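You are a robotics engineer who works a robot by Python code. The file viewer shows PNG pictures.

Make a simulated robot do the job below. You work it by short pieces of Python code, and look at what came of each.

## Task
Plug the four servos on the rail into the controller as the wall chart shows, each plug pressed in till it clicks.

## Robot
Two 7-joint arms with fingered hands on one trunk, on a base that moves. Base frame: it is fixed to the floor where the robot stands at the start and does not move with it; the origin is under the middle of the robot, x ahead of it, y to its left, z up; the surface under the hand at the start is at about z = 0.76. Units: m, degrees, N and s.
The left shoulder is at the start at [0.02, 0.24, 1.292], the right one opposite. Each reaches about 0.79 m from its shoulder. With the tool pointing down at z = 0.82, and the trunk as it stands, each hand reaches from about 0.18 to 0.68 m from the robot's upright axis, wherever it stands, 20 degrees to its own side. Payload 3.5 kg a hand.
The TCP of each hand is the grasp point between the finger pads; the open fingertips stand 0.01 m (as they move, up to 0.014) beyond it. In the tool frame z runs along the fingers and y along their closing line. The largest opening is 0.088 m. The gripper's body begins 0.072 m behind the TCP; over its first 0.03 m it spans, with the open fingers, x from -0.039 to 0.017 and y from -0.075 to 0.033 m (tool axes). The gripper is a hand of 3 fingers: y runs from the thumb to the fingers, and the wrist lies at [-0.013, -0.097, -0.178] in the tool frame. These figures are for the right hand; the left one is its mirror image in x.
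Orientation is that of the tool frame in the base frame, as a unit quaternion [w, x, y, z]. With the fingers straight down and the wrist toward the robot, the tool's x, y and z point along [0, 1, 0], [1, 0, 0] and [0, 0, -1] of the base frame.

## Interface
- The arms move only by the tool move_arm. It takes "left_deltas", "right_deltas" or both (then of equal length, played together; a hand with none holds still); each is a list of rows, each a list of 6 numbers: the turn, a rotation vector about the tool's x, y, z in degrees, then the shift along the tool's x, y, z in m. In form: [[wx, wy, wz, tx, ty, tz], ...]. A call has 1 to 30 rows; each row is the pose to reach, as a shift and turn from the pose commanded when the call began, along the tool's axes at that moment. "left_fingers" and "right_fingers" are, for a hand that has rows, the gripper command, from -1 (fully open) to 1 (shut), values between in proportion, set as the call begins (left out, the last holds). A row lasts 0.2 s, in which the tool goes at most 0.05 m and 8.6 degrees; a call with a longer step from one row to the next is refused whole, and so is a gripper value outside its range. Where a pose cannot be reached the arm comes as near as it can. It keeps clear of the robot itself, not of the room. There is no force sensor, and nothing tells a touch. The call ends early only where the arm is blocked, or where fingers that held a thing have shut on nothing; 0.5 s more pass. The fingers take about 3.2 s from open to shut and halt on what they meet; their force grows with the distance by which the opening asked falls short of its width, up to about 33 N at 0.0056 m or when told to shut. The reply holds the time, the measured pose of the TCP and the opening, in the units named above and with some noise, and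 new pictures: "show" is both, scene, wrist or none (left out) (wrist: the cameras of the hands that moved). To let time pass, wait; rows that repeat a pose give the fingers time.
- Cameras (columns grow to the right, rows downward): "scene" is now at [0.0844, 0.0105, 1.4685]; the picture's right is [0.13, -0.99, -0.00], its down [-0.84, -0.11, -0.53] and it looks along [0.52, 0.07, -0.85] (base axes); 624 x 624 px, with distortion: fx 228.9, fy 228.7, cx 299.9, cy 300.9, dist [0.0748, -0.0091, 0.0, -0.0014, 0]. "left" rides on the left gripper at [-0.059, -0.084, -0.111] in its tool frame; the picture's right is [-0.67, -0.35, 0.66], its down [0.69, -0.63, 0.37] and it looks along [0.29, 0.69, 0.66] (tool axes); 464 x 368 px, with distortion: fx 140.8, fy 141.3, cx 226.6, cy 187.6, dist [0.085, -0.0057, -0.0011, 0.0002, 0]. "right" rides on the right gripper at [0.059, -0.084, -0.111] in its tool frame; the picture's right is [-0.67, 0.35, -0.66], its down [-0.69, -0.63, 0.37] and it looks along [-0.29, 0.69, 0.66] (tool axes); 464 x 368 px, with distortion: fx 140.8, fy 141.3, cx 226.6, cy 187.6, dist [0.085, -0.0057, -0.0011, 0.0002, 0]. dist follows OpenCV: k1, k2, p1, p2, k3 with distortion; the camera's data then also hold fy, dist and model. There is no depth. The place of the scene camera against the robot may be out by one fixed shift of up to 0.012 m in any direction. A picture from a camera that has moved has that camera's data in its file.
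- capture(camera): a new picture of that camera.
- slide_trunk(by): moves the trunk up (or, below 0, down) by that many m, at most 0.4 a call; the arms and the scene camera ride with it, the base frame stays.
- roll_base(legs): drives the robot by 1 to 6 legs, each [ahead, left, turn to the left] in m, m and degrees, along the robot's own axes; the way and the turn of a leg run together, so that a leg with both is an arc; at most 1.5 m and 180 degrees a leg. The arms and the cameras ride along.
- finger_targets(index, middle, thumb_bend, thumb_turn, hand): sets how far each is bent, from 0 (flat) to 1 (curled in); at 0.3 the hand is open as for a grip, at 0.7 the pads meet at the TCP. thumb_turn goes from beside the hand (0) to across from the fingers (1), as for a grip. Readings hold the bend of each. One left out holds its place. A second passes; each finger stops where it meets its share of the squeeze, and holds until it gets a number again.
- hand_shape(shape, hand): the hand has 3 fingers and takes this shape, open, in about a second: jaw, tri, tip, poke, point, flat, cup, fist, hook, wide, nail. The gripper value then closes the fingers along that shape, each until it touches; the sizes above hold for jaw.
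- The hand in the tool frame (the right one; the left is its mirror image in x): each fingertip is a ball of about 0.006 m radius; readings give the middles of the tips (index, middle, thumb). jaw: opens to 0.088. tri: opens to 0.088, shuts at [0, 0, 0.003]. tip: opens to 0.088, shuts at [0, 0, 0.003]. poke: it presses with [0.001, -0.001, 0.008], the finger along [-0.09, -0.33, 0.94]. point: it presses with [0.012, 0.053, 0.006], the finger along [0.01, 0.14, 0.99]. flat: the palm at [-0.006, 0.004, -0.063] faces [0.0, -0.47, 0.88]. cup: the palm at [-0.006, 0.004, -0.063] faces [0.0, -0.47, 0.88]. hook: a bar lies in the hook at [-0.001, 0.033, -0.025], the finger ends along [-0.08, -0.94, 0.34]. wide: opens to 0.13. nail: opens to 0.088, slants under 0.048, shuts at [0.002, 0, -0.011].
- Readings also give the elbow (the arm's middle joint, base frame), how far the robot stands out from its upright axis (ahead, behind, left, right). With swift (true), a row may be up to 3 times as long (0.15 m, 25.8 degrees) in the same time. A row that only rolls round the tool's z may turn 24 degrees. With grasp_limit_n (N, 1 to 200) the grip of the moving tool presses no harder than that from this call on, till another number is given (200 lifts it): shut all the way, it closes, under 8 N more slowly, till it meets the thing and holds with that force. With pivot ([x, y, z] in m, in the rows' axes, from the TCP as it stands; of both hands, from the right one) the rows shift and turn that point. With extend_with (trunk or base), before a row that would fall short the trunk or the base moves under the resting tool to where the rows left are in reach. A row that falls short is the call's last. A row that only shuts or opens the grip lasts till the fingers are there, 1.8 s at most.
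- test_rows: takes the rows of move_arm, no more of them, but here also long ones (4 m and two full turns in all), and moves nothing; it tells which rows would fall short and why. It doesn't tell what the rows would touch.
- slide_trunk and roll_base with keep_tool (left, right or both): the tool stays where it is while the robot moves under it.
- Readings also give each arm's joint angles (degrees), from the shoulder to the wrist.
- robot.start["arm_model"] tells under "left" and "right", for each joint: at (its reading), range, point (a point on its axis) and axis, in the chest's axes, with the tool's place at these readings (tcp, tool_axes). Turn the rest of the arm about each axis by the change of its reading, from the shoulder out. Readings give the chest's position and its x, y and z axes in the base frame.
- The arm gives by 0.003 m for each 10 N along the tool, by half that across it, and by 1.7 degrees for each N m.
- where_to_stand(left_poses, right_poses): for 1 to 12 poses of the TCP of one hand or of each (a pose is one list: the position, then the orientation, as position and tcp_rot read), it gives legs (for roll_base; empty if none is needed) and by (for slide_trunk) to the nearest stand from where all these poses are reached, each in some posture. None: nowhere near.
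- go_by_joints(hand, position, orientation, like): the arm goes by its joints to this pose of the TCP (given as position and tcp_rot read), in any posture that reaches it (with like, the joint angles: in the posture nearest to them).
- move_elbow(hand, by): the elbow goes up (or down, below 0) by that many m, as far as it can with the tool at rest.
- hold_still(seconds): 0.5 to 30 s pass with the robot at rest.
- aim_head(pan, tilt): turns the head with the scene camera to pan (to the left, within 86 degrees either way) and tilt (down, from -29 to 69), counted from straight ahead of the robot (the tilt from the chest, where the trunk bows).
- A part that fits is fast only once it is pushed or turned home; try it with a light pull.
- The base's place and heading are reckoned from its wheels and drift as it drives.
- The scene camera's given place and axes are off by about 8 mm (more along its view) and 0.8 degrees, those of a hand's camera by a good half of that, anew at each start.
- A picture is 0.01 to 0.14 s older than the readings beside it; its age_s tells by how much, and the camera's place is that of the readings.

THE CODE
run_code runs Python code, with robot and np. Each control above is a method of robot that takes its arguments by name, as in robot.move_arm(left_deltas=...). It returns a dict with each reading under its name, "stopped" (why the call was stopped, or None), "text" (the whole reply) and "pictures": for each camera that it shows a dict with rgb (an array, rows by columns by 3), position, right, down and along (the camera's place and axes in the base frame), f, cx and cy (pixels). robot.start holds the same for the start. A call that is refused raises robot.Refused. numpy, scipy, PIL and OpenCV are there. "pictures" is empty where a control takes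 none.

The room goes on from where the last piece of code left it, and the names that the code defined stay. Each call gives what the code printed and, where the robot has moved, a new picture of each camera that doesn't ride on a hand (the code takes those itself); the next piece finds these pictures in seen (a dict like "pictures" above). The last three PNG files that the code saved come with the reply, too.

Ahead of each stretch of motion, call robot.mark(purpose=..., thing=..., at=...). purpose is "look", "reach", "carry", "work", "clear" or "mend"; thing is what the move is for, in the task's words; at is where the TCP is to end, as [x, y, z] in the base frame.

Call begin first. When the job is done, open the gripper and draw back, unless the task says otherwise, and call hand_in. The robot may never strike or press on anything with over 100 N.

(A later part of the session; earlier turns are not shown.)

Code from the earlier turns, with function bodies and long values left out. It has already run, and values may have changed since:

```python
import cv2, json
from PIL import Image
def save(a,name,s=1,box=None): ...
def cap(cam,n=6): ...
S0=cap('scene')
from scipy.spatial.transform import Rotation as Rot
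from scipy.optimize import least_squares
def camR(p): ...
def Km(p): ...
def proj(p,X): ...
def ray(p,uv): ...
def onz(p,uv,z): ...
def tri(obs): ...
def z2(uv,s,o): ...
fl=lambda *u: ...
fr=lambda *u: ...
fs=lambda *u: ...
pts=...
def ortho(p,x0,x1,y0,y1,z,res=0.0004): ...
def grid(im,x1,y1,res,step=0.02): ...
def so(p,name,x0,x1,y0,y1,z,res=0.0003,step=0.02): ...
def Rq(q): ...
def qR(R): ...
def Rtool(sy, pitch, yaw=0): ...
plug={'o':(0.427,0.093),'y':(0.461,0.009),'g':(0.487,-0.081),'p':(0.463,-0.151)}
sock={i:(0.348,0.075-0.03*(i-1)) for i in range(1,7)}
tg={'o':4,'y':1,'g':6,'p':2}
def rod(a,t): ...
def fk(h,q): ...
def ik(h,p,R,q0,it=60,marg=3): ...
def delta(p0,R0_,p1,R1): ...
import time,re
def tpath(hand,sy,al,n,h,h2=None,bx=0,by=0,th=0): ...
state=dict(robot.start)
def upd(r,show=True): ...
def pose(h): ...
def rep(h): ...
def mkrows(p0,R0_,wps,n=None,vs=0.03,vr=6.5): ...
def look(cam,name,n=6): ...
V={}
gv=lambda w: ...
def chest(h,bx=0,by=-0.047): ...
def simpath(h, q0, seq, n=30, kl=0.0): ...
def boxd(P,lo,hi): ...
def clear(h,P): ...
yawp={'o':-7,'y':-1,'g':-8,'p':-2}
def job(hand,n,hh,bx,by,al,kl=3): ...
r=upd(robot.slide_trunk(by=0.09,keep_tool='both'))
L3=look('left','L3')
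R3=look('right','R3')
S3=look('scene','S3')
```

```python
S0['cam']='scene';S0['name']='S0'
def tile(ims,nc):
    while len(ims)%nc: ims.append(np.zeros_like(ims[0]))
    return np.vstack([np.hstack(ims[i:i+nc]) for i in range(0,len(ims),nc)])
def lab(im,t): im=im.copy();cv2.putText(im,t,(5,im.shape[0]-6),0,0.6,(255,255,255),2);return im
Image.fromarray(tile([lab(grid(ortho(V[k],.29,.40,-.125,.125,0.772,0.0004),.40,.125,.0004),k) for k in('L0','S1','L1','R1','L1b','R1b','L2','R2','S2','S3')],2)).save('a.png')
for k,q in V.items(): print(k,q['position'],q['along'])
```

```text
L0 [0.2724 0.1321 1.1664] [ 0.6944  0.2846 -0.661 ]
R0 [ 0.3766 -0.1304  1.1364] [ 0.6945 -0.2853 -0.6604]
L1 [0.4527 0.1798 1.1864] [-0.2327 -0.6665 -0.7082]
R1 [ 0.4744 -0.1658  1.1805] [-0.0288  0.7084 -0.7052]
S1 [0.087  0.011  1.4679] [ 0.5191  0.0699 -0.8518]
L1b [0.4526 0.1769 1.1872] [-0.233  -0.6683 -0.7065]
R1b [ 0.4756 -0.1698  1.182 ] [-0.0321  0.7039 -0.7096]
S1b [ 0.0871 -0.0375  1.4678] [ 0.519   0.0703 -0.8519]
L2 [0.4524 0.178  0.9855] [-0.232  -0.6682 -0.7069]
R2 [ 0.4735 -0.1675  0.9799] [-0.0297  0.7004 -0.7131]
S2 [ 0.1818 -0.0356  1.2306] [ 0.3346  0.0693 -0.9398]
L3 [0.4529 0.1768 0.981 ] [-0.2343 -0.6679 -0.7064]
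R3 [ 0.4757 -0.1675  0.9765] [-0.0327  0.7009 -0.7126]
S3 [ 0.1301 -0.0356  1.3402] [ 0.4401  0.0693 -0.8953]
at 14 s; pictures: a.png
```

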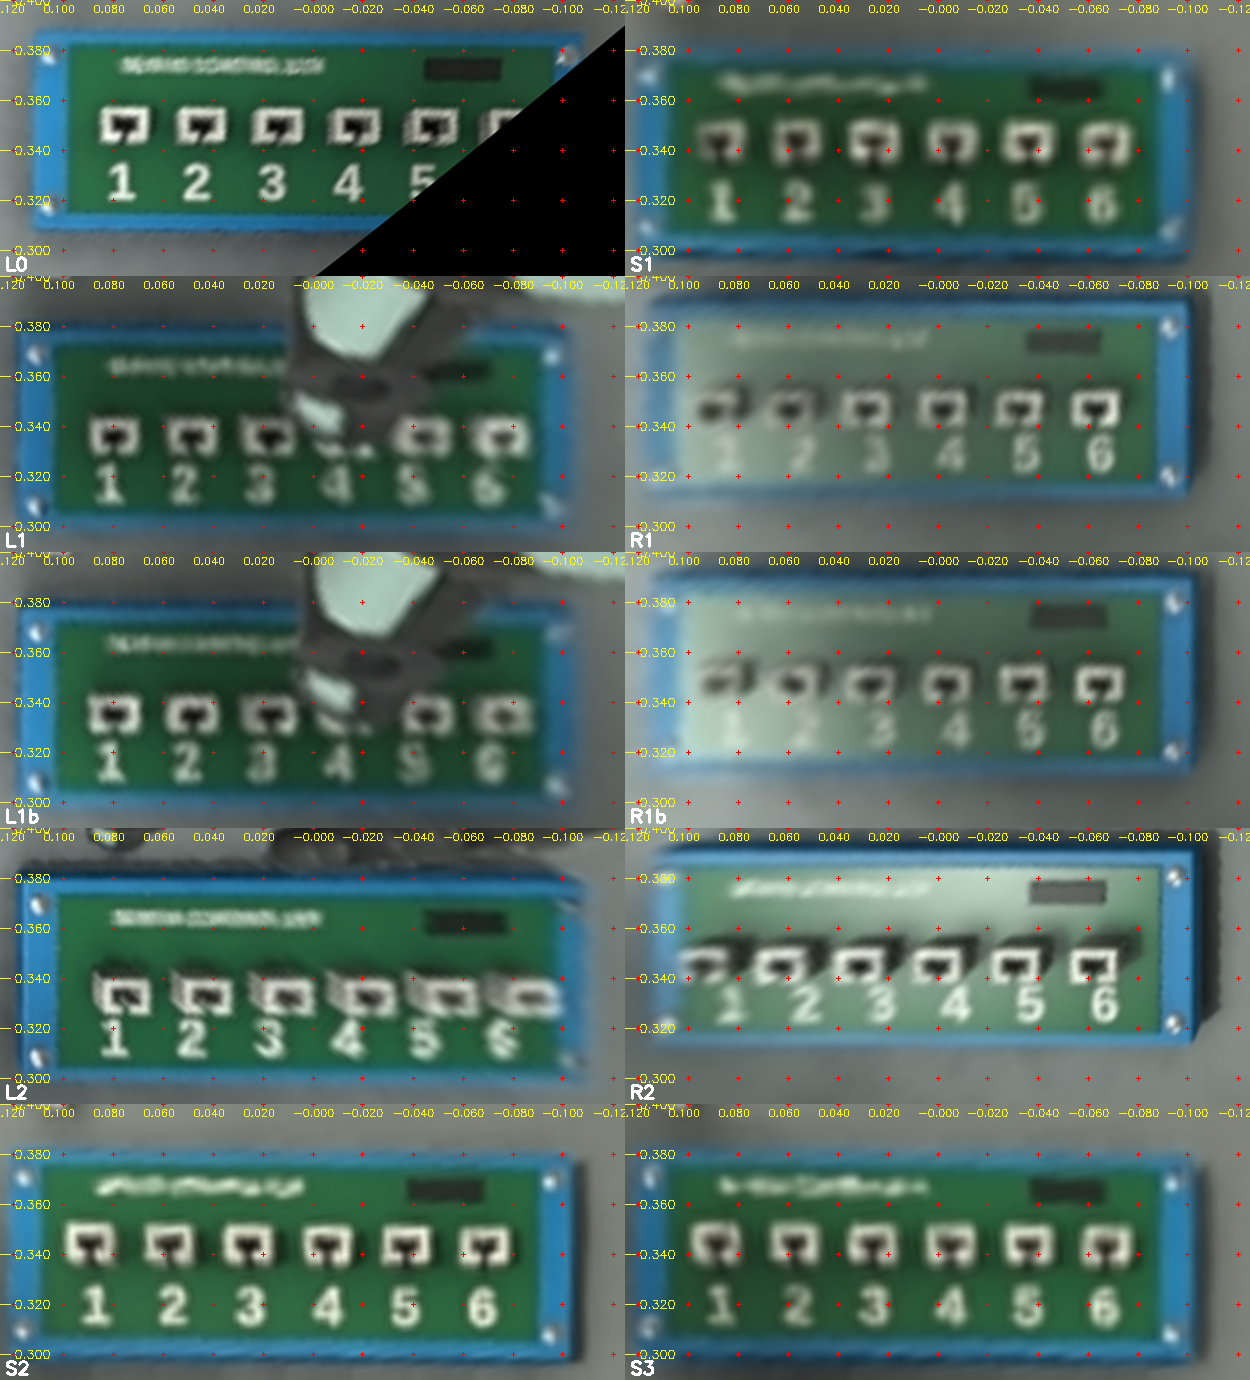

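```python
def oz(k,c,r):
    order=('L0','S1','L1','R1','L1b','R1b','L2','R2','S2','S3');i=order.index(k)
    c-=625*(i%2);r-=276*(i//2)
    return proj(V[k],[.40-r*.0004,.125-c*.0004,0.772])
raw={'L0':dict(s1=(126,125),s4=(357,127),chip=(463,69),FL=(48,56),NL=(48,207),FR=(567,56)),
'S1':dict(s1=(721,142),s4=(951,142),s6=(1104,143),chip=(1067,88),FR=(1169,78),NR=(1169,229)),
'L1':dict(s1=(115,437),s6=(502,440),FL=(37,355),NL=(36,506),FR=(552,356)),
'R1':dict(s4=(941,409),s6=(1096,409),chip=(1063,341),FR=(1170,326),NR=(1170,477)),
'L1b':dict(s1=(115,715),s6=(505,717),FL=(37,632),NL=(36,783)),
'R1b':dict(s4=(945,684),s6=(1099,684),chip=(1067,616),FR=(1172,603),NR=(1172,752)),
'L2':dict(s1=(126,997),s4=(369,999),s6=(533,1000),chip=(466,923),FL=(39,904),NL=(39,1059)),
'R2':dict(s1=(703,966),s4=(937,966),s6=(1094,966),chip=(1067,892),FR=(1175,877),NR=(1175,1024)),
'S2':dict(s1=(91,1244),s4=(327,1245),s6=(484,1246),chip=(446,1190),FL=(23,1178),NL=(22,1332),FR=(550,1181),NR=(549,1335)),
'S3':dict(s1=(717,1243),s4=(951,1244),s6=(1106,1246),chip=(1068,1191),FR=(1171,1183),NR=(1170,1334))}
OBS={}
for k,d in raw.items():
    for f,(c,r) in d.items(): OBS[k,f]=(oz(k,c,r),0.4)
for f,g in(('ynose','ynose'),('gnose','gnose'),('pnose','pnose'),('screwFR','FR')):
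    for k,o in zip(('L0','R0'),pts[f]): OBS[k,g]=(np.array(o[1]),0.6)
OBS['R1','pnose']=(np.array(z2((448,789),2.5,(0,0))),.6);OBS['R1','gnose']=(np.array(z2((508,696),2.5,(0,0))),.6);OBS['L1','ynose']=(np.array(z2((567,632),2.5,(0,0))),.6)
OBS['R3','pnose']=(np.array(z2((568,966),6,(80,135))),.6);OBS['R3','ynose']=(np.array(z2((806,357),6,(80,135))),.6)
for f,u in(('ynose',(535,557)),('gnose',(730,526)),('pnose',(883,589))): OBS['S3',f]=(np.array(z2(u,6,(210,200))),.6)
PRE={'L0','R0','L1','R1','S1'}
MN={}
for h in('left','right'):
    vs=[q for q in V.values() if q['cam']==h]
    MN[h]=(np.array([0.059 if h=='right' else -0.059,-0.084,-0.111]),Rot.from_matrix([q['tR'].T@camR(q) for q in vs]).mean().as_matrix())
def toolof(q):
    t,R=MN[q['cam']];Rt=camR(q)@R.T;return q['position']-Rt@t,Rt
CAL={'left':np.zeros(6),'right':np.zeros(6),'scene':np.zeros(6),'drift':np.zeros(3),'view':{}}
def cv_(k,cal=None,own=True):
    cal=cal or CAL;q=V[k] if isinstance(k,str) else k;m=cal[q['cam']]
    if '_R' not in q:q['_R']=camR(q)
    R=q['_R'];p=q['position']+R@m[:3];R=R@cv2.Rodrigues(m[3:])[0]
    if own and q['name'] in cal['view']:
        w=cal['view'][q['name']];p=p+w[:3];R=cv2.Rodrigues(w[3:])[0]@R
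    if q['name'] in PRE:
        d=cal['drift'];Z=rod([0,0,1],d[2]);p=Z@p+[d[0],d[1],0];R=Z@R
    o=dict(q);o.update(position=p,right=R[:,0],down=R[:,1],along=R[:,2]);return o
PT={};TIP={}  # TIP[(view,handview,finger)]=(uv,sigma)
def tipw(hv,i):
    p,R=toolof(V[hv]);return p+R@V[hv]['tips'][i]
def ba(sp=0.0005,sr=0.001,verbose=True):
    fs=sorted({f for k,f in OBS});ks=sorted({k for k,f in OBS})
    for f in fs:
        if f not in PT: PT[f]=tri([(cv_(k),OBS[k,g][0]) for k,g in OBS if g==f])[0]
    byv={k:[f for kk,f in OBS if kk==k] for k in ks}
    def un(x): return {'left':x[:6],'right':x[6:12],'scene':x[12:18],'drift':x[18:21],'view':{k:x[21+6*i:27+6*i] for i,k in enumerate(ks)}},dict(zip(fs,x[21+6*len(ks):].reshape(-1,3)))
    sig=np.r_[[.004]*3,[.008]*3,[.004]*3,[.008]*3,[.01]*3,[.014]*3,.003,.003,.005,np.tile([sp]*3+[sr]*3,len(ks))]
    def res(x,det=False):
        cal,P=un(x);out={}
        for k in ks:
            uv=proj(cv_(k,cal),[P[f] for f in byv[k]])
            out[k]=((uv-[OBS[k,f][0] for f in byv[k]])/np.array([OBS[k,f][1] for f in byv[k]])[:,None]).ravel()
        c0=dict(cal,drift=np.zeros(3))
        for (k,hv,i),(uv,s) in TIP.items(): out[k,hv,i]=(proj(cv_(k,c0,own=k!=hv),tipw(hv,i))-uv)/s
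        if det:return out
        return np.concatenate(list(out.values())+[x[:len(sig)]/sig])
    x0=np.r_[CAL['left'],CAL['right'],CAL['scene'],CAL['drift'],np.concatenate([CAL['view'].get(k,np.zeros(6)) for k in ks]),np.concatenate([PT[f] for f in fs])]
    s=least_squares(res,x0,x_scale=0.001,loss='soft_l1',f_scale=2,max_nfev=15)
    cal,P=un(s.x);CAL.update(cal);PT.update(P);sd=np.sqrt(np.diag(np.linalg.inv(s.jac.T@s.jac)))
    for i,c in enumerate(('left','right','scene')): print(c,CAL[c],'sd',sd[6*i:6*i+6])
    print('drift',CAL['drift'])
    if verbose:
        for k,v in res(s.x,True).items(): print(k,'rms %.2f'%np.sqrt(np.mean(v**2)),CAL['view'].get(k,v))
        for f in fs: print(f,PT[f])
ba()
def crop(k,X,half=20,s=10,draw=None,own=True):
    q=cv_(k,own=own) if k not in PRE else cv_(k,dict(CAL,drift=np.zeros(3)) if draw=='tips' else CAL);c=proj(q,X);o=np.round(c).astype(int)-half
    im=cv2.warpAffine(q['rgb'],np.array([[1/s,0,o[0]+.5/s-.5],[0,1/s,o[1]+.5/s-.5]]),(2*half*s,2*half*s),flags=cv2.INTER_CUBIC|cv2.WARP_INVERSE_MAP)
    return im,o,q
def tipim(k,hv,i,half=12,s=12):
    X=tipw(hv,i);im,o,q=crop(k,X,half,s,'tips',own=k!=hv);im=(255*(im/255.)**0.6).astype(np.uint8)
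    d=X-q['position'];d/=np.linalg.norm(d);a=np.cross(d,[0,0,1]);a/=np.linalg.norm(a);b=np.cross(d,a)
    t=np.linspace(0,2*np.pi,24)[:,None];uv=(proj(q,X+.006*(a*np.cos(t)+b*np.sin(t)))-o+.5)*s-.5
    for u in uv: cv2.circle(im,tuple(np.round(u).astype(int)),1,(255,0,0),-1)
    return lab(im,f'{k} {hv} {i}')
TL=[('L3','L3',0),('L3','L3',2),('L0','L0',0),('L0','L0',2),('R3','R3',0),('R3','R3',2),('R0','R0',0),('R0','R0',2),('S2','L2',0),('S2','L2',2),('S2','R2',0),('S2','R2',2),('L3','R3',2),('R3','L3',0)]
Image.fromarray(tile([tipim(*t) for t in TL],4)).save('a.png')
```

```text
left [-0.0036  0.0023 -0.0016 -0.005  -0.0075  0.0002] sd [0.0016 0.0023 0.0015 0.0034 0.0037 0.003 ]
right [-0.0013 -0.0036 -0.0046 -0.0007 -0.0015 -0.0021] sd [0.0018 0.0023 0.0016 0.0034 0.0038 0.0037]
scene [ 0.0019 -0.0097  0.0097 -0.0047  0.0017 -0.0044] sd [0.003  0.0033 0.0021 0.0047 0.0049 0.0048]
drift [-0.0003 -0.0002 -0.0018]
L0 rms 0.36 [-0.     -0.0001  0.     -0.0002  0.0001 -0.    ]
L1 rms 0.48 [ 0.      0.      0.0001 -0.0001  0.     -0.    ]
L1b rms 0.29 [ 0.0001 -0.0002  0.     -0.0003 -0.0002  0.0002]
L2 rms 0.32 [-0.      0.0001 -0.0002  0.0004 -0.0001 -0.    ]
R0 rms 0.58 [-0.0001  0.      0.     -0.      0.0001 -0.0001]
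R1 rms 0.29 [ 0.0001 -0.     -0.0001 -0.     -0.0002  0.    ]
R1b rms 0.23 [-0.0001  0.      0.      0.      0.0001  0.    ]
R2 rms 0.30 [-0.0001  0.0001  0.      0.0001  0.0001  0.    ]
R3 rms 0.32 [-0.      0.      0.0001  0.0001  0.     -0.0001]
S1 rms 0.32 [-0.      0.      0.      0.0001 -0.      0.    ]
S2 rms 0.34 [ 0.0001  0.     -0.      0.     -0.0002 -0.    ]
S3 rms 0.42 [-0.0001 -0.0001 -0.     -0.0001  0.0002  0.0001]
FL [0.3769 0.1112 0.7747]
FR [ 0.3769 -0.0952  0.7741]
NL [0.3167 0.1112 0.7749]
NR [ 0.3165 -0.0951  0.7738]
chip [ 0.3719 -0.0533  0.7771]
gnose [ 0.4716 -0.0757  0.7687]
pnose [ 0.4472 -0.1473  0.7677]
s1 [0.3471 0.0821 0.7855]
s4 [ 0.3471 -0.008   0.7856]
s6 [ 0.3472 -0.0682  0.7854]
ynose [0.4442 0.0138 0.7687]
at 14 s; pictures: a.png
```

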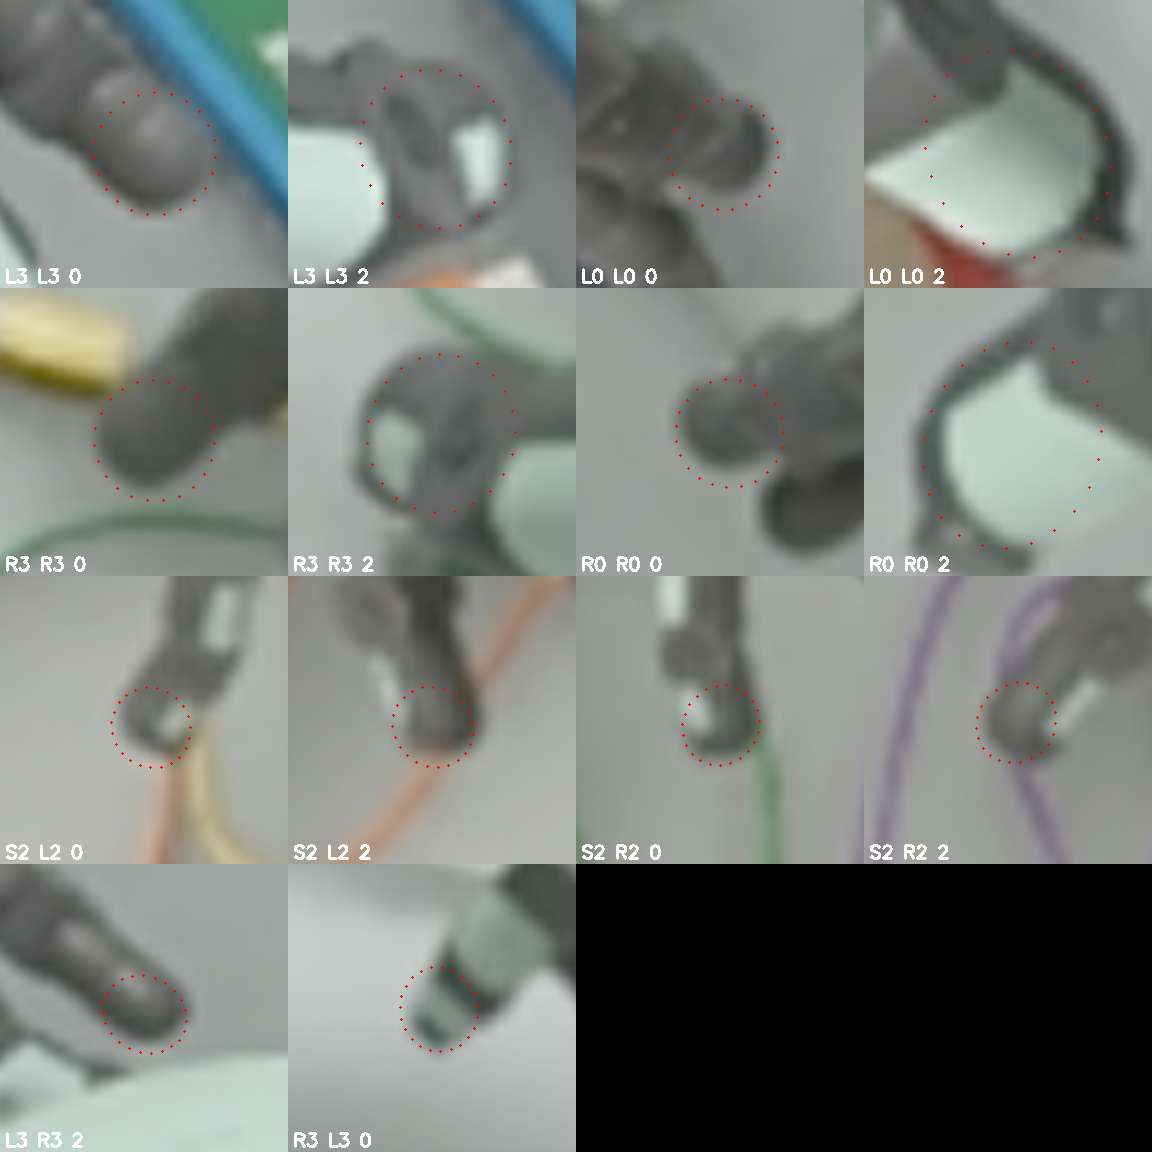

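```python
for t,d in {('L3','L3',0):(1,3),('L0','L0',0):(0,-7),('R3','R3',0):(-4,-5),('R0','R0',0):(-4,-11),('S2','L2',0):(3,-5),('S2','L2',2):(7,-8),('S2','R2',0):(2,-3),('S2','R2',2):(4,1),('L3','R3',2):(5,-8),('R3','L3',0):(4,1)}.items():
    k,hv,i=t;TIP[t]=(proj(cv_(k,dict(CAL,drift=np.zeros(3)),own=k!=hv),tipw(hv,i))+np.array(d)/12,0.5)
ba(verbose=False)
for f in PT: print(f,PT[f])
# plug frame: origin at body/nose junction on axis; x toward the cable, z toward rib
def box(lo,hi):
    F=[]
    for a in range(3):
        b,c=(a+1)%3,(a+2)%3
        for s in(0,1):
            P=np.zeros((4,3));P[:,a]=(lo,hi)[s][a];P[:,b]=[lo[b],hi[b],hi[b],lo[b]];P[:,c]=[lo[c],lo[c],hi[c],hi[c]]
            n=np.zeros(3);n[a]=2*s-1;F.append((P,n))
    return F
DIM=dict(L=.022,W=.014,T=.008,nl=.008,nw=.011,nt=.005)
def plugboxes(D):
    return [('n',box([-D['nl'],-D['nw']/2,-D['nt']/2],[0,D['nw']/2,D['nt']/2])),('b',box([0,-D['W']/2,-D['T']/2],[D['L'],D['W']/2,D['T']/2])),('c',box([D['L'],-.0013,-.0013],[D['L']+.012,.0013,.0013]))]
def wire(im,o,s,q,faces,p,R,col=(255,0,0)):
    for P,n in faces:
        Pw=P@R.T+p
        if (R@n)@(q['position']-Pw[0])>0:
            cv2.polylines(im,[np.round(((proj(q,Pw)-o+.5)*s-.5)*16).astype(np.int32)],True,col,1,cv2.LINE_AA,4)
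def ribface(D): return [(np.array([[.001,-.0015,D['T']/2+.0003],[D['L']-.001,-.0015,D['T']/2+.0003],[D['L']-.001,.0015,D['T']/2+.0003],[.001,.0015,D['T']/2+.0003]]),np.array([0,0,1.]))]
def plugim(k,p,R,half=20,s=10,D=None,w=True):
    D=D or DIM;im,o,q=crop(k,p+R@[.007,0,0],half,s)
    if w:
        for nm,F in plugboxes(D)[:2]: wire(im,o,s,q,F,p,R)
        wire(im,o,s,q,ribface(D),p,R,(0,0,255))
    return lab(im,k)
Rz=lambda a:Rot.from_euler('z',a,degrees=True).as_matrix()
PL={'p':(np.array([.451,-.1473,.765]),Rz(-2)),'g':(np.array([.4755,-.0762,.765]),Rz(-8)),'y':(np.array([.448,.0138,.765]),Rz(0)),'o':(np.array([.415,.1,.765]),Rz(-7))}
Image.fromarray(tile([plugim(k,*PL[n],w=False) for k,n in(('R3','p'),('R2','p'),('L0','p'),('L3','o'),('L2','o'),('R0','y'),('R3','y'),('R1','g'),('S2','g'))],3)).save('a.png')
```

```text
left [-0.0036  0.0026 -0.0017 -0.0057 -0.0075 -0.0011] sd [0.0007 0.0007 0.0009 0.0025 0.0024 0.0021]
right [-0.0007 -0.0028 -0.0044  0.0006 -0.003  -0.0018] sd [0.0008 0.0007 0.001  0.0028 0.0032 0.0024]
scene [ 0.0015 -0.0091  0.0095 -0.0044  0.002  -0.0071] sd [0.0027 0.0025 0.0014 0.0043 0.0047 0.0033]
drift [-0.0003 -0.0003 -0.0013]
FL [0.3767 0.1115 0.7737]
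FR [ 0.377  -0.0953  0.7732]
NL [0.3162 0.1114 0.774 ]
NR [ 0.3165 -0.0952  0.773 ]
chip [ 0.3718 -0.0533  0.7762]
gnose [ 0.4717 -0.0755  0.7679]
pnose [ 0.4474 -0.1473  0.7669]
s1 [0.3468 0.0823 0.7846]
s4 [ 0.347  -0.008   0.7848]
s6 [ 0.3471 -0.0682  0.7846]
ynose [0.4441 0.0141 0.7679]
at 14 s; pictures: a.png
```

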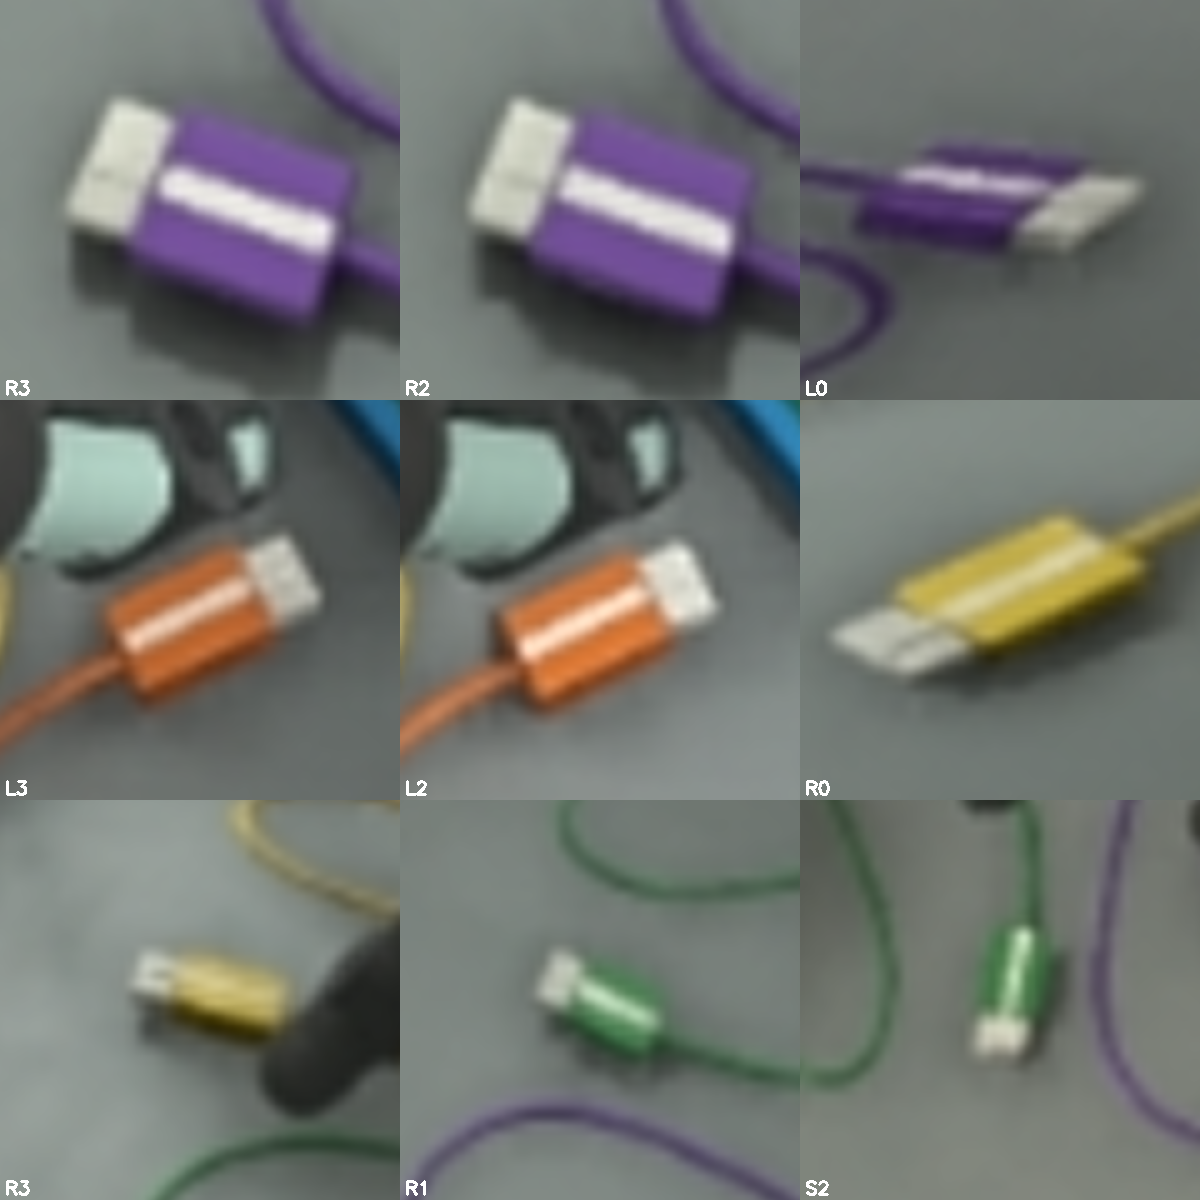

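```python
SS=4;rng=np.random.default_rng(0)
class Patch:
    def __init__(s,k,X,half=20,own=True,q=None,mask=None,wl=0.5,blur=0.55):
        s.k=k;q=s.q=q or cv_(k,own=own);c=proj(q,X);H,W=q['rgb'].shape[:2]
        s.o=np.clip(np.round(c).astype(int)-half,0,[W-2*half,H-2*half]);n=s.n=2*half
        s.im=q['rgb'][s.o[1]:s.o[1]+n,s.o[0]:s.o[0]+n].astype(float)
        g=(np.arange(n*SS)+.5)/SS-.5;u,v=np.meshgrid(g+s.o[0],g+s.o[1]);uv=np.stack([u,v],-1).reshape(-1,1,2);uv+=rng.uniform(-.5,.5,uv.shape)/SS
        nn=cv2.undistortPointsIter(uv,Km(q),np.array(q['dist'],float),None,None,(3,30,1e-8))[:,0]
        s.d=(np.c_[nn,np.ones(len(nn))]@camR(q).T).astype(np.float32);s.c=q['position'];s.blur=blur
        s.w=np.ones((n,n)) if mask is None else mask(s)
        s.T=np.eye(3)-(1-wl)/3
    def cover(s,boxes,p,R):
        d=(s.d@R.astype(np.float32)).T.copy();c=R.T@(s.c-p);inv=1/d;best=np.full(d.shape[1],9.,np.float32);cl=np.zeros(d.shape[1],np.int32)
        for i,lo,hi in boxes:
            t1=(np.array(lo)-c).astype(np.float32)[:,None]*inv;t2=(np.array(hi)-c).astype(np.float32)[:,None]*inv
            a=np.minimum(t1,t2);tn=a.max(0);hit=(tn<np.maximum(t1,t2).min(0))&(tn<best)
            best[hit]=tn[hit];cl[hit]=1+3*i+a[:,hit].argmax(0)
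        if not hasattr(s,'ids'): s.ids=[j for j in range(0,cl.max()+1)]
        cl=cl.reshape(s.n*SS,-1)
        return np.stack([cv2.resize(cv2.GaussianBlur((cl==j).astype(np.float32),(0,0),s.blur*SS),(s.n,s.n),interpolation=cv2.INTER_AREA) if (cl==j).any() else np.zeros((s.n,s.n),np.float32) for j in s.ids],-1)
    def near(s,boxes,p,R,r=2):
        C=s.cover(boxes,p,R);s.wn=s.w*cv2.dilate((C[...,0]<.6).astype(np.uint8),cv2.getStructuringElement(cv2.MORPH_ELLIPSE,(2*r+1,2*r+1)))
    def res(s,boxes,p,R):
        C=s.cover(boxes,p,R);g=np.linspace(-1,1,s.n)
        A=np.concatenate([C,C[...,:1]*g[:,None,None],C[...,:1]*g[None,:,None]],-1);m=s.wn>0
        Am=A[m];mu=s.im[m].mean(0);col=np.linalg.solve(Am.T@Am+0.02*np.eye(A.shape[-1]),Am.T@(s.im[m]-mu))
        s.pred=A@col+mu
        return ((s.pred-s.im)[m]@s.T).ravel()/6
    def show(s,z=8):
        return cv2.resize(np.hstack([s.im,np.clip(s.pred,0,255)*(s.wn[...,None]>0)]).astype(np.uint8),(2*300,300),interpolation=cv2.INTER_CUBIC)
def pb(D): 
    L,W,T,nl,nw,nt=[D[k] for k in('L','W','T','nl','nw','nt')]
    return [(0,[-nl,-nw/2,-nt/2],[0,nw/2,nt/2]),(1,[0,-W/2,-T/2],[L,W/2,T/2]),(2,[.001,-D['rw']/2,0],[L-.001,D['rw']/2,T/2+.0002]),(0,[-nl,-.0012,0],[0,.0012,nt/2+D['kh']]),(3,[L,-.0013,-.0013],[L+.006,.0013,.0013])]
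DIM.update(rw=.003,kh=.0012)
def gn(f,x,step,it=6,pre=None):
    x=np.array(x,float);step=np.array(step,float)
    for i in range(it):
        if pre: pre(x,i)
        r=f(x);J=np.stack([(f(x+e)-f(x-e))/2 for e in np.diag(step)],1);w=1/(1+(r/2.5)**2)**.5
        H=J.T@(J*w[:,None]);dx=-np.linalg.solve(H+1e-3*np.eye(len(x)),J.T@(w*r));dx*=min(1,8/abs(dx).max())
        cost=lambda r:np.sum(np.sqrt(1+(r/2.5)**2))
        a=min((0.5,1,2),key=lambda a:cost(f(x+a*dx*step)));x=x+a*dx*step
    return x,np.sqrt(np.diag(np.linalg.inv(H+1e-3*np.eye(len(x)))))*step*np.sqrt(np.mean(r**2))*2,np.sqrt(np.mean(r**2))
PV={'p':['R3','R2','L0','R1','R0','S2'],'o':['L3','L2','L1b','R3','S2','L0'],'y':['R0','L0','L1b','S2'],'g':['R0','L0','R1','R1b','S2','S3']}
PP={n:[Patch(k,PL[n][0]+[.007,0,0],18 if k in('R2','R3','L2','L3','L0','R0') else 12) for k in ks] for n,ks in PV.items()}
def fitflat(n,it=5):
    x0=[*PL[n][0],Rot.from_matrix(PL[n][1]).as_euler('zyx',degrees=True)[0]]
    x,sd,r=gn(lambda x:np.concatenate([P.res(pb(DIM),x[:3],Rz(x[3])) for P in PP[n]]),x0,[.0003]*3+[1.5],it,lambda x,i:[P.near(pb(DIM),x[:3],Rz(x[3])) for P in PP[n]])
    PL[n]=(x[:3],Rz(x[3]));print(n,x,sd,r)
t=time.time()
for n in 'poyg': fitflat(n)
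ks=['L','W','T','nl','nw','nt','rw']
def f(x):
    D=dict(DIM,**dict(zip(ks,x)));return np.concatenate([P.res(pb(D),x[7+3*i:10+3*i],PL[n][1]) for i,n in enumerate('po') for P in PP[n]])
x,sd,r=gn(f,[DIM[k] for k in ks]+[*PL['p'][0],*PL['o'][0]],[.0003]*13,5);print(x,sd,r);DIM.update(zip(ks,x))
for n in 'poyg': fitflat(n,3)
print(time.time()-t)
Image.fromarray(tile([P.show() for P in PP['p'][:3]+PP['o'][:2]+PP['y'][:1]+PP['g'][3:5]],2)).save('a.png')
```

```text
p [ 0.4517 -0.1473  0.766  -0.6106] [0.     0.     0.0001 0.1009] 1.0524682272391113
o [ 0.4155  0.1018  0.7657 -5.5106] [0.     0.     0.0001 0.1731] 1.0467097115802384
y [0.4482 0.0141 0.7653 2.0717] [0.0001 0.     0.0001 0.1853] 0.8568574849457233
g [ 0.4754 -0.0759  0.7663 -6.5514] [0.0001 0.     0.0001 0.1925] 0.7410204693666187
[ 0.022   0.013   0.008   0.008   0.0104  0.0051  0.0028  0.4517 -0.1473  0.766   0.4155  0.1016  0.7656] [0.0001 0.0001 0.0001 0.0001 0.0001 0.0002 0.     0.     0.     0.0001 0.     0.     0.0001] 1.0072251127150178
p [ 0.4517 -0.1473  0.7661 -0.4565] [0.     0.     0.0001 0.1012] 0.994006099875515
o [ 0.4155  0.1017  0.7657 -5.7683] [0.     0.     0.0001 0.1703] 1.0009932453467008
y [0.4481 0.014  0.7655 2.3354] [0.0001 0.     0.0001 0.1816] 0.826424468423733
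g [ 0.4754 -0.076   0.7662 -6.3253] [0.0001 0.     0.0001 0.2078] 0.7366655768915865
6.240915536880493
at 14 s; pictures: a.png
```

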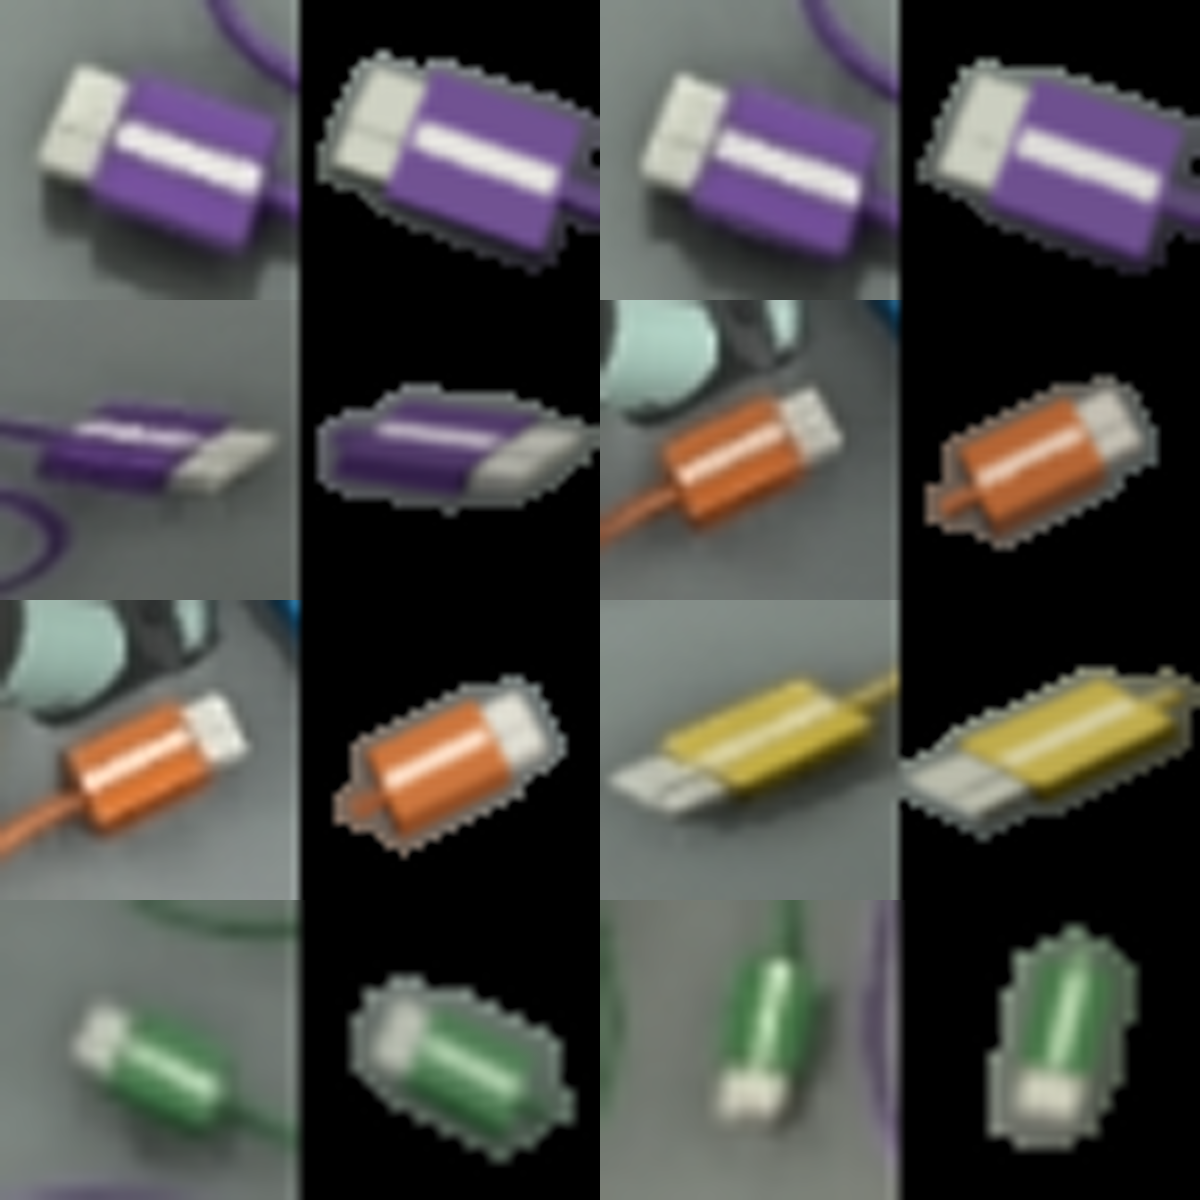

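```python
def chest(h,bx=0,by=-0.0465):
    H=[0,0.115,0.205];g=lambda v:np.polyval(np.polyfit(H,v,2),h)
    return np.array([g([-0.0185,0.0075,0.042])+bx,by,g([1.2916,1.173,1.0803])]),Rot.from_euler('y',g([1.4,6.65,13.2]),degrees=True).as_matrix()
SD=dict(ox=.0145,oy=.0195,ix=.0065,iy=.0115,h=.009,sw=.004)
def sb(D):
    ox,oy,ix,iy,h,sw=[D[k] for k in('ox','oy','ix','iy','h','sw')]
    return [(0,[ix/2,-oy/2,-h],[ox/2,oy/2,0]),(0,[-ox/2,iy/2,-h],[ox/2,oy/2,0]),(0,[-ox/2,-oy/2,-h],[ox/2,-iy/2,0]),(0,[-ox/2,sw/2,-h],[-ix/2,oy/2,0]),(0,[-ox/2,-oy/2,-h],[-ix/2,-sw/2,0]),(1,[-ix/2,-iy/2,-h],[ix/2,iy/2,-.0003])]
SK={i:np.array([.347,.0823-.0301*(i-1),.7847]) for i in range(1,7)}
SP={i:[Patch(k,SK[i],13) for k in ks] for i,ks in {1:['L0','L1b','L2','L3','R3','S2'],2:['L0','L1b','L2','L3','R3','S2'],4:['L0','L2','L3','R2','R3','S2'],6:['R1b','L3','L2','R2','R3','S2']}.items()}
I3=np.eye(3)
def fitsock(i):
    x,sd,r=gn(lambda x:np.concatenate([P.res(sb(SD),x,I3) for P in SP[i]]),SK[i],[.0003]*3,4,lambda x,j:[P.near(sb(SD),x,I3,1) for P in SP[i]]);SK[i]=x;print(i,x,r)
for i in SP:fitsock(i)
ks=list(SD);x,sd,r=gn(lambda x:np.concatenate([P.res(sb(dict(zip(ks,x))),SK[i],I3) for i in SP for P in SP[i]]),[SD[k] for k in ks],[.0003]*6,5);SD.update(zip(ks,x));print(x,r)
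for i in SP:fitsock(i)
Image.fromarray(tile([P.show() for P in (SP[1][0],SP[1][3],SP[4][0],SP[6][3],SP[6][4],SP[6][5])],2)).save('a.png')
def yawof(n): return Rot.from_matrix(PL[n][1]).as_euler('zyx',degrees=True)[0]
def grasp(n,hand,al,zb=0.7675,g=0.012):
    R=Rtool(1 if hand=='right' else -1,-al,yawof(n));c=PL[n][0]+PL[n][1]@[g,0,0];c[2]=zb
    return c-R@[0,0,.0028],R
for al in (26,28,30,32):
    p,R=grasp('g','right',al);p0,Ra=pose('right');Ri=Rtool(1,90-al)
    W=[(p,R),(p+[0,0,.03],R),(SK[6]+[0,0,.04],Ri),(SK[6]+[0,0,.005],Ri)]
    print(al,robot.test_rows(right_deltas=[delta(p0,Ra,*w) for w in W])['text'].split('\n')[0][:200])
    for hh in (0.115,0.135):
        o=simpath('right',state['right_joint angles'],[(p0,Ra,*chest(.115))]+[(*w,*chest(hh)) for w in W],n=15,kl=3)
        print('   ',hh,o[14][0].round(0),round(o[14][1],4),min(clear('right',x[2])[0] for x in o))
print('wall',tri([(cv_('S3'),(464,205)),(cv_('L2'),z2((95,417),2.5,(0,0)))]),onz(cv_('S3'),(512,402),.762),onz(cv_('S3'),(464,205),.762))
```

```text
1 [0.3473 0.0827 0.7851] 1.7706403701697695
2 [0.3473 0.0525 0.7849] 1.591540509687415
4 [ 0.3474 -0.0077  0.7848] 1.7914129360990962
6 [ 0.3476 -0.0679  0.7849] 1.9991036579655093
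[0.0131 0.0175 0.0061 0.0105 0.0097 0.0031] 1.3085595999890507
1 [0.3474 0.0825 0.7851] 1.1923570018577325
2 [0.3474 0.0523 0.7849] 0.9848177202704882
4 [ 0.3476 -0.0079  0.7848] 1.10458117611134
6 [ 0.3479 -0.0681  0.785 ] 1.3870623970822857
26 every row is in reach
    0.115 [ 58.  13. -36.  40. 115. -97. -28.] 0.0002 0.0979329853108527
    0.135 [ 57.  16. -37.  50. 116. -98. -21.] 0.0001 0.08833542360322882
28 every row is in reach
    0.115 [ 60.  11. -36.  34. 116. -98. -29.] 0.0 0.09886605496643264
    0.135 [  58.   15.  -37.   46.  118. -100.  -21.] 0.0001 0.08851126101761359
30 every row is in reach
    0.115 [  62.    9.  -35.   28.  118. -100.  -31.] 0.0001 0.10038831119431552
    0.135 [  59.   14.  -36.   42.  119. -101.  -22.] 0.0001 0.08896411587100939
32 every row is in reach
    0.115 [  66.    6.  -34.   16.  120. -102.  -36.] 0.0003 0.10226882872699466
    0.135 [  61.   13.  -36.   38.  121. -103.  -22.] 0.0002 0.08974390978008362
wall (array([ 0.8524, -0.4893,  0.7598]), [array([ 0.3, -1.7]), array([2.9, 0.3])]) [ 0.2376 -0.4823  0.762 ] [ 0.8418 -0.4857  0.762 ]
at 14 s; pictures: scene, a.png
```

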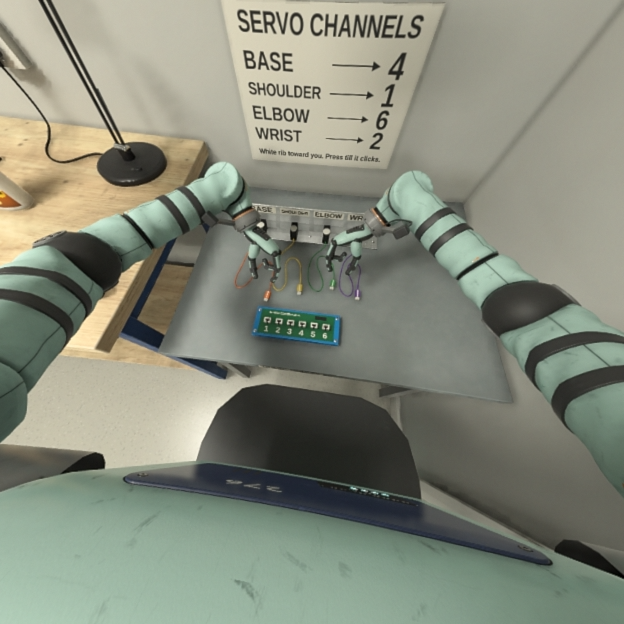

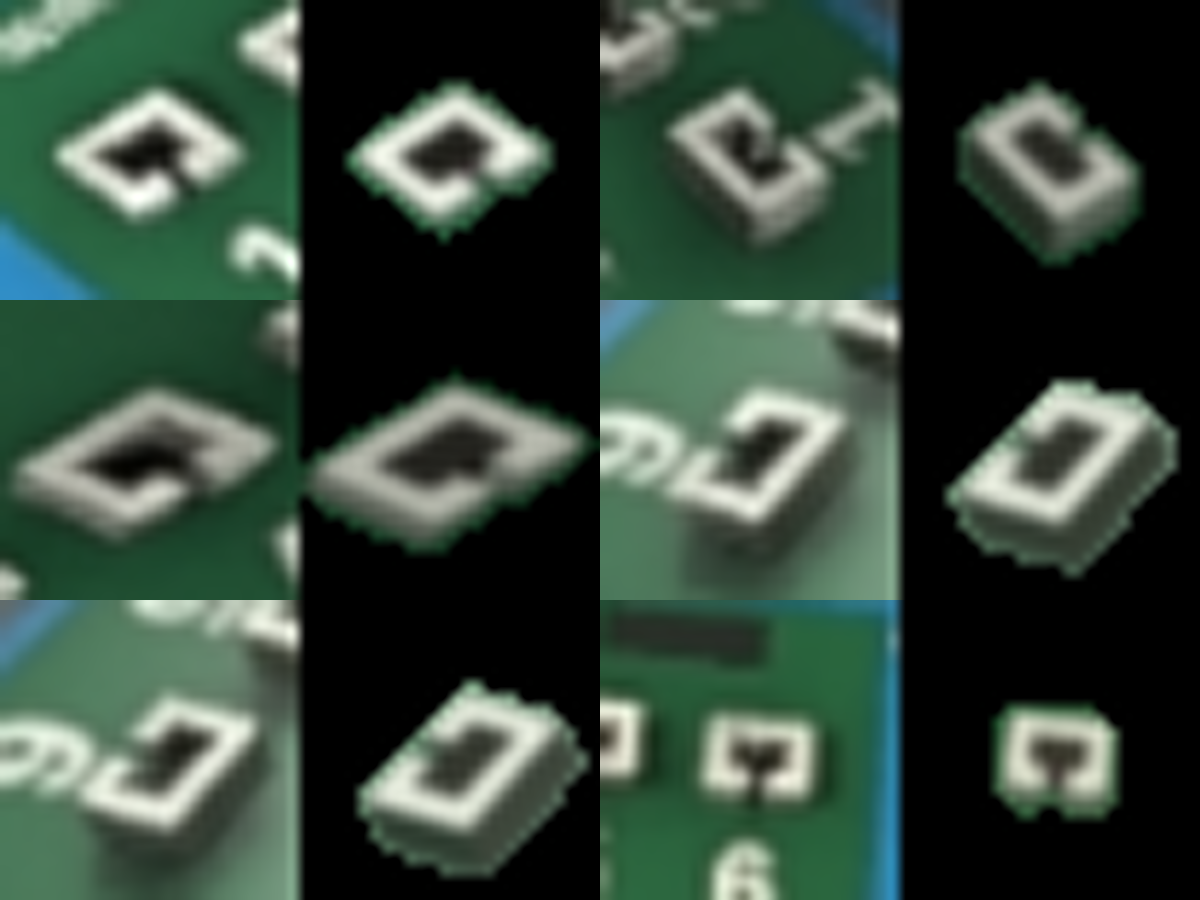

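```python
cnt={'left':4,'right':4,'scene':4};last={}
def lk(cam,n=6):
    nm=cam[0].upper()+str(cnt[cam]);cnt[cam]+=1;look(cam,nm,n);last[cam]=nm;return nm
def now(h):
    q=robot.capture(camera=h)['pictures'][h];q['cam']=h;return toolof(q)
def go(h,wps,n=None,fingers=None,vs=0.03,vr=6.5,**kw):
    rows=mkrows(*now(h),wps,n,vs,vr);a={h+'_deltas':rows}
    if fingers is not None:a[h+'_fingers']=fingers
    r=upd(robot.move_arm(**a,**kw));p,R=now(h)
    print(h,len(rows),'rows; at',p,'err mm',(p-wps[-1][0])*1000,'deg',np.degrees(Rot.from_matrix(R@wps[-1][1].T).as_rotvec()));rep(h);return r
pg,Rg=grasp('g','right',29)
robot.mark(purpose='reach',thing='plug of the elbow servo (green)',at=[float(v) for v in pg])
go('right',[(pg+[0,0,.013],Rg)],n=6,fingers=gv(0.021))
k=lk('right');s_=lk('scene');l_=lk('left')
def tipdraw(k,hv,p,R,half,s):
    im,o,q=crop(k,p+R@[.007,0,0],half,s)
    for nm,F in plugboxes(DIM)[:2]: wire(im,o,s,q,F,p,R)
    for i in(0,2):
        X=tipw(hv,i);d=X-q['position'];d/=np.linalg.norm(d);a=np.cross(d,[0,0,1]);a/=np.linalg.norm(a);b=np.cross(d,a)
        t=np.linspace(0,2*np.pi,24)[:,None]
        for u in (proj(q,X+.006*(a*np.cos(t)+b*np.sin(t)))-o+.5)*s-.5: cv2.circle(im,tuple(np.round(u).astype(int)),1,(255,255,0),-1)
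    return lab(im,k)
Image.fromarray(tile([tipdraw(k,k,*PL['g'],30,10),tipdraw(s_,k,*PL['g'],20,15)],2)).save('a.png')
print('tips in plug frame',[PL['g'][1].T@(tipw(k,i)-PL['g'][0]) for i in(0,2)])
save(V[k]['rgb'],'r.png',2)
```

```text
right 6 rows; at [ 0.489  -0.077   0.7826] err mm [ 0.355   0.4756 -0.3934] deg [ 0.0959 -0.0144 -0.1054]
right position=[0.4876, -0.0754, 0.7823] tcp_rot=[-0.251, 0.055, 0.966, 0.015] finger_gap=0.0197 bend=[0.6, 0.93, 0.61, 1.0] fingertips=[[0.0008, 0.0162, 0.0036], [-0.0082, -0.0024, -0.04], [0.0003, -0.0167, 0.002]] joint angles=[59.1, 13.5, -37.9, 39.3, 119.5, -99.3, -24.8] elbow=[0.315, -0.2869, 1.0061] chest [0.0072, -0.0462, 1.173] t 16.0
tips in plug frame [array([0.0112, 0.0167, 0.0136]), array([ 0.0124, -0.0162,  0.0147])]
at 16 s; pictures: scene, a.png, r.png
```

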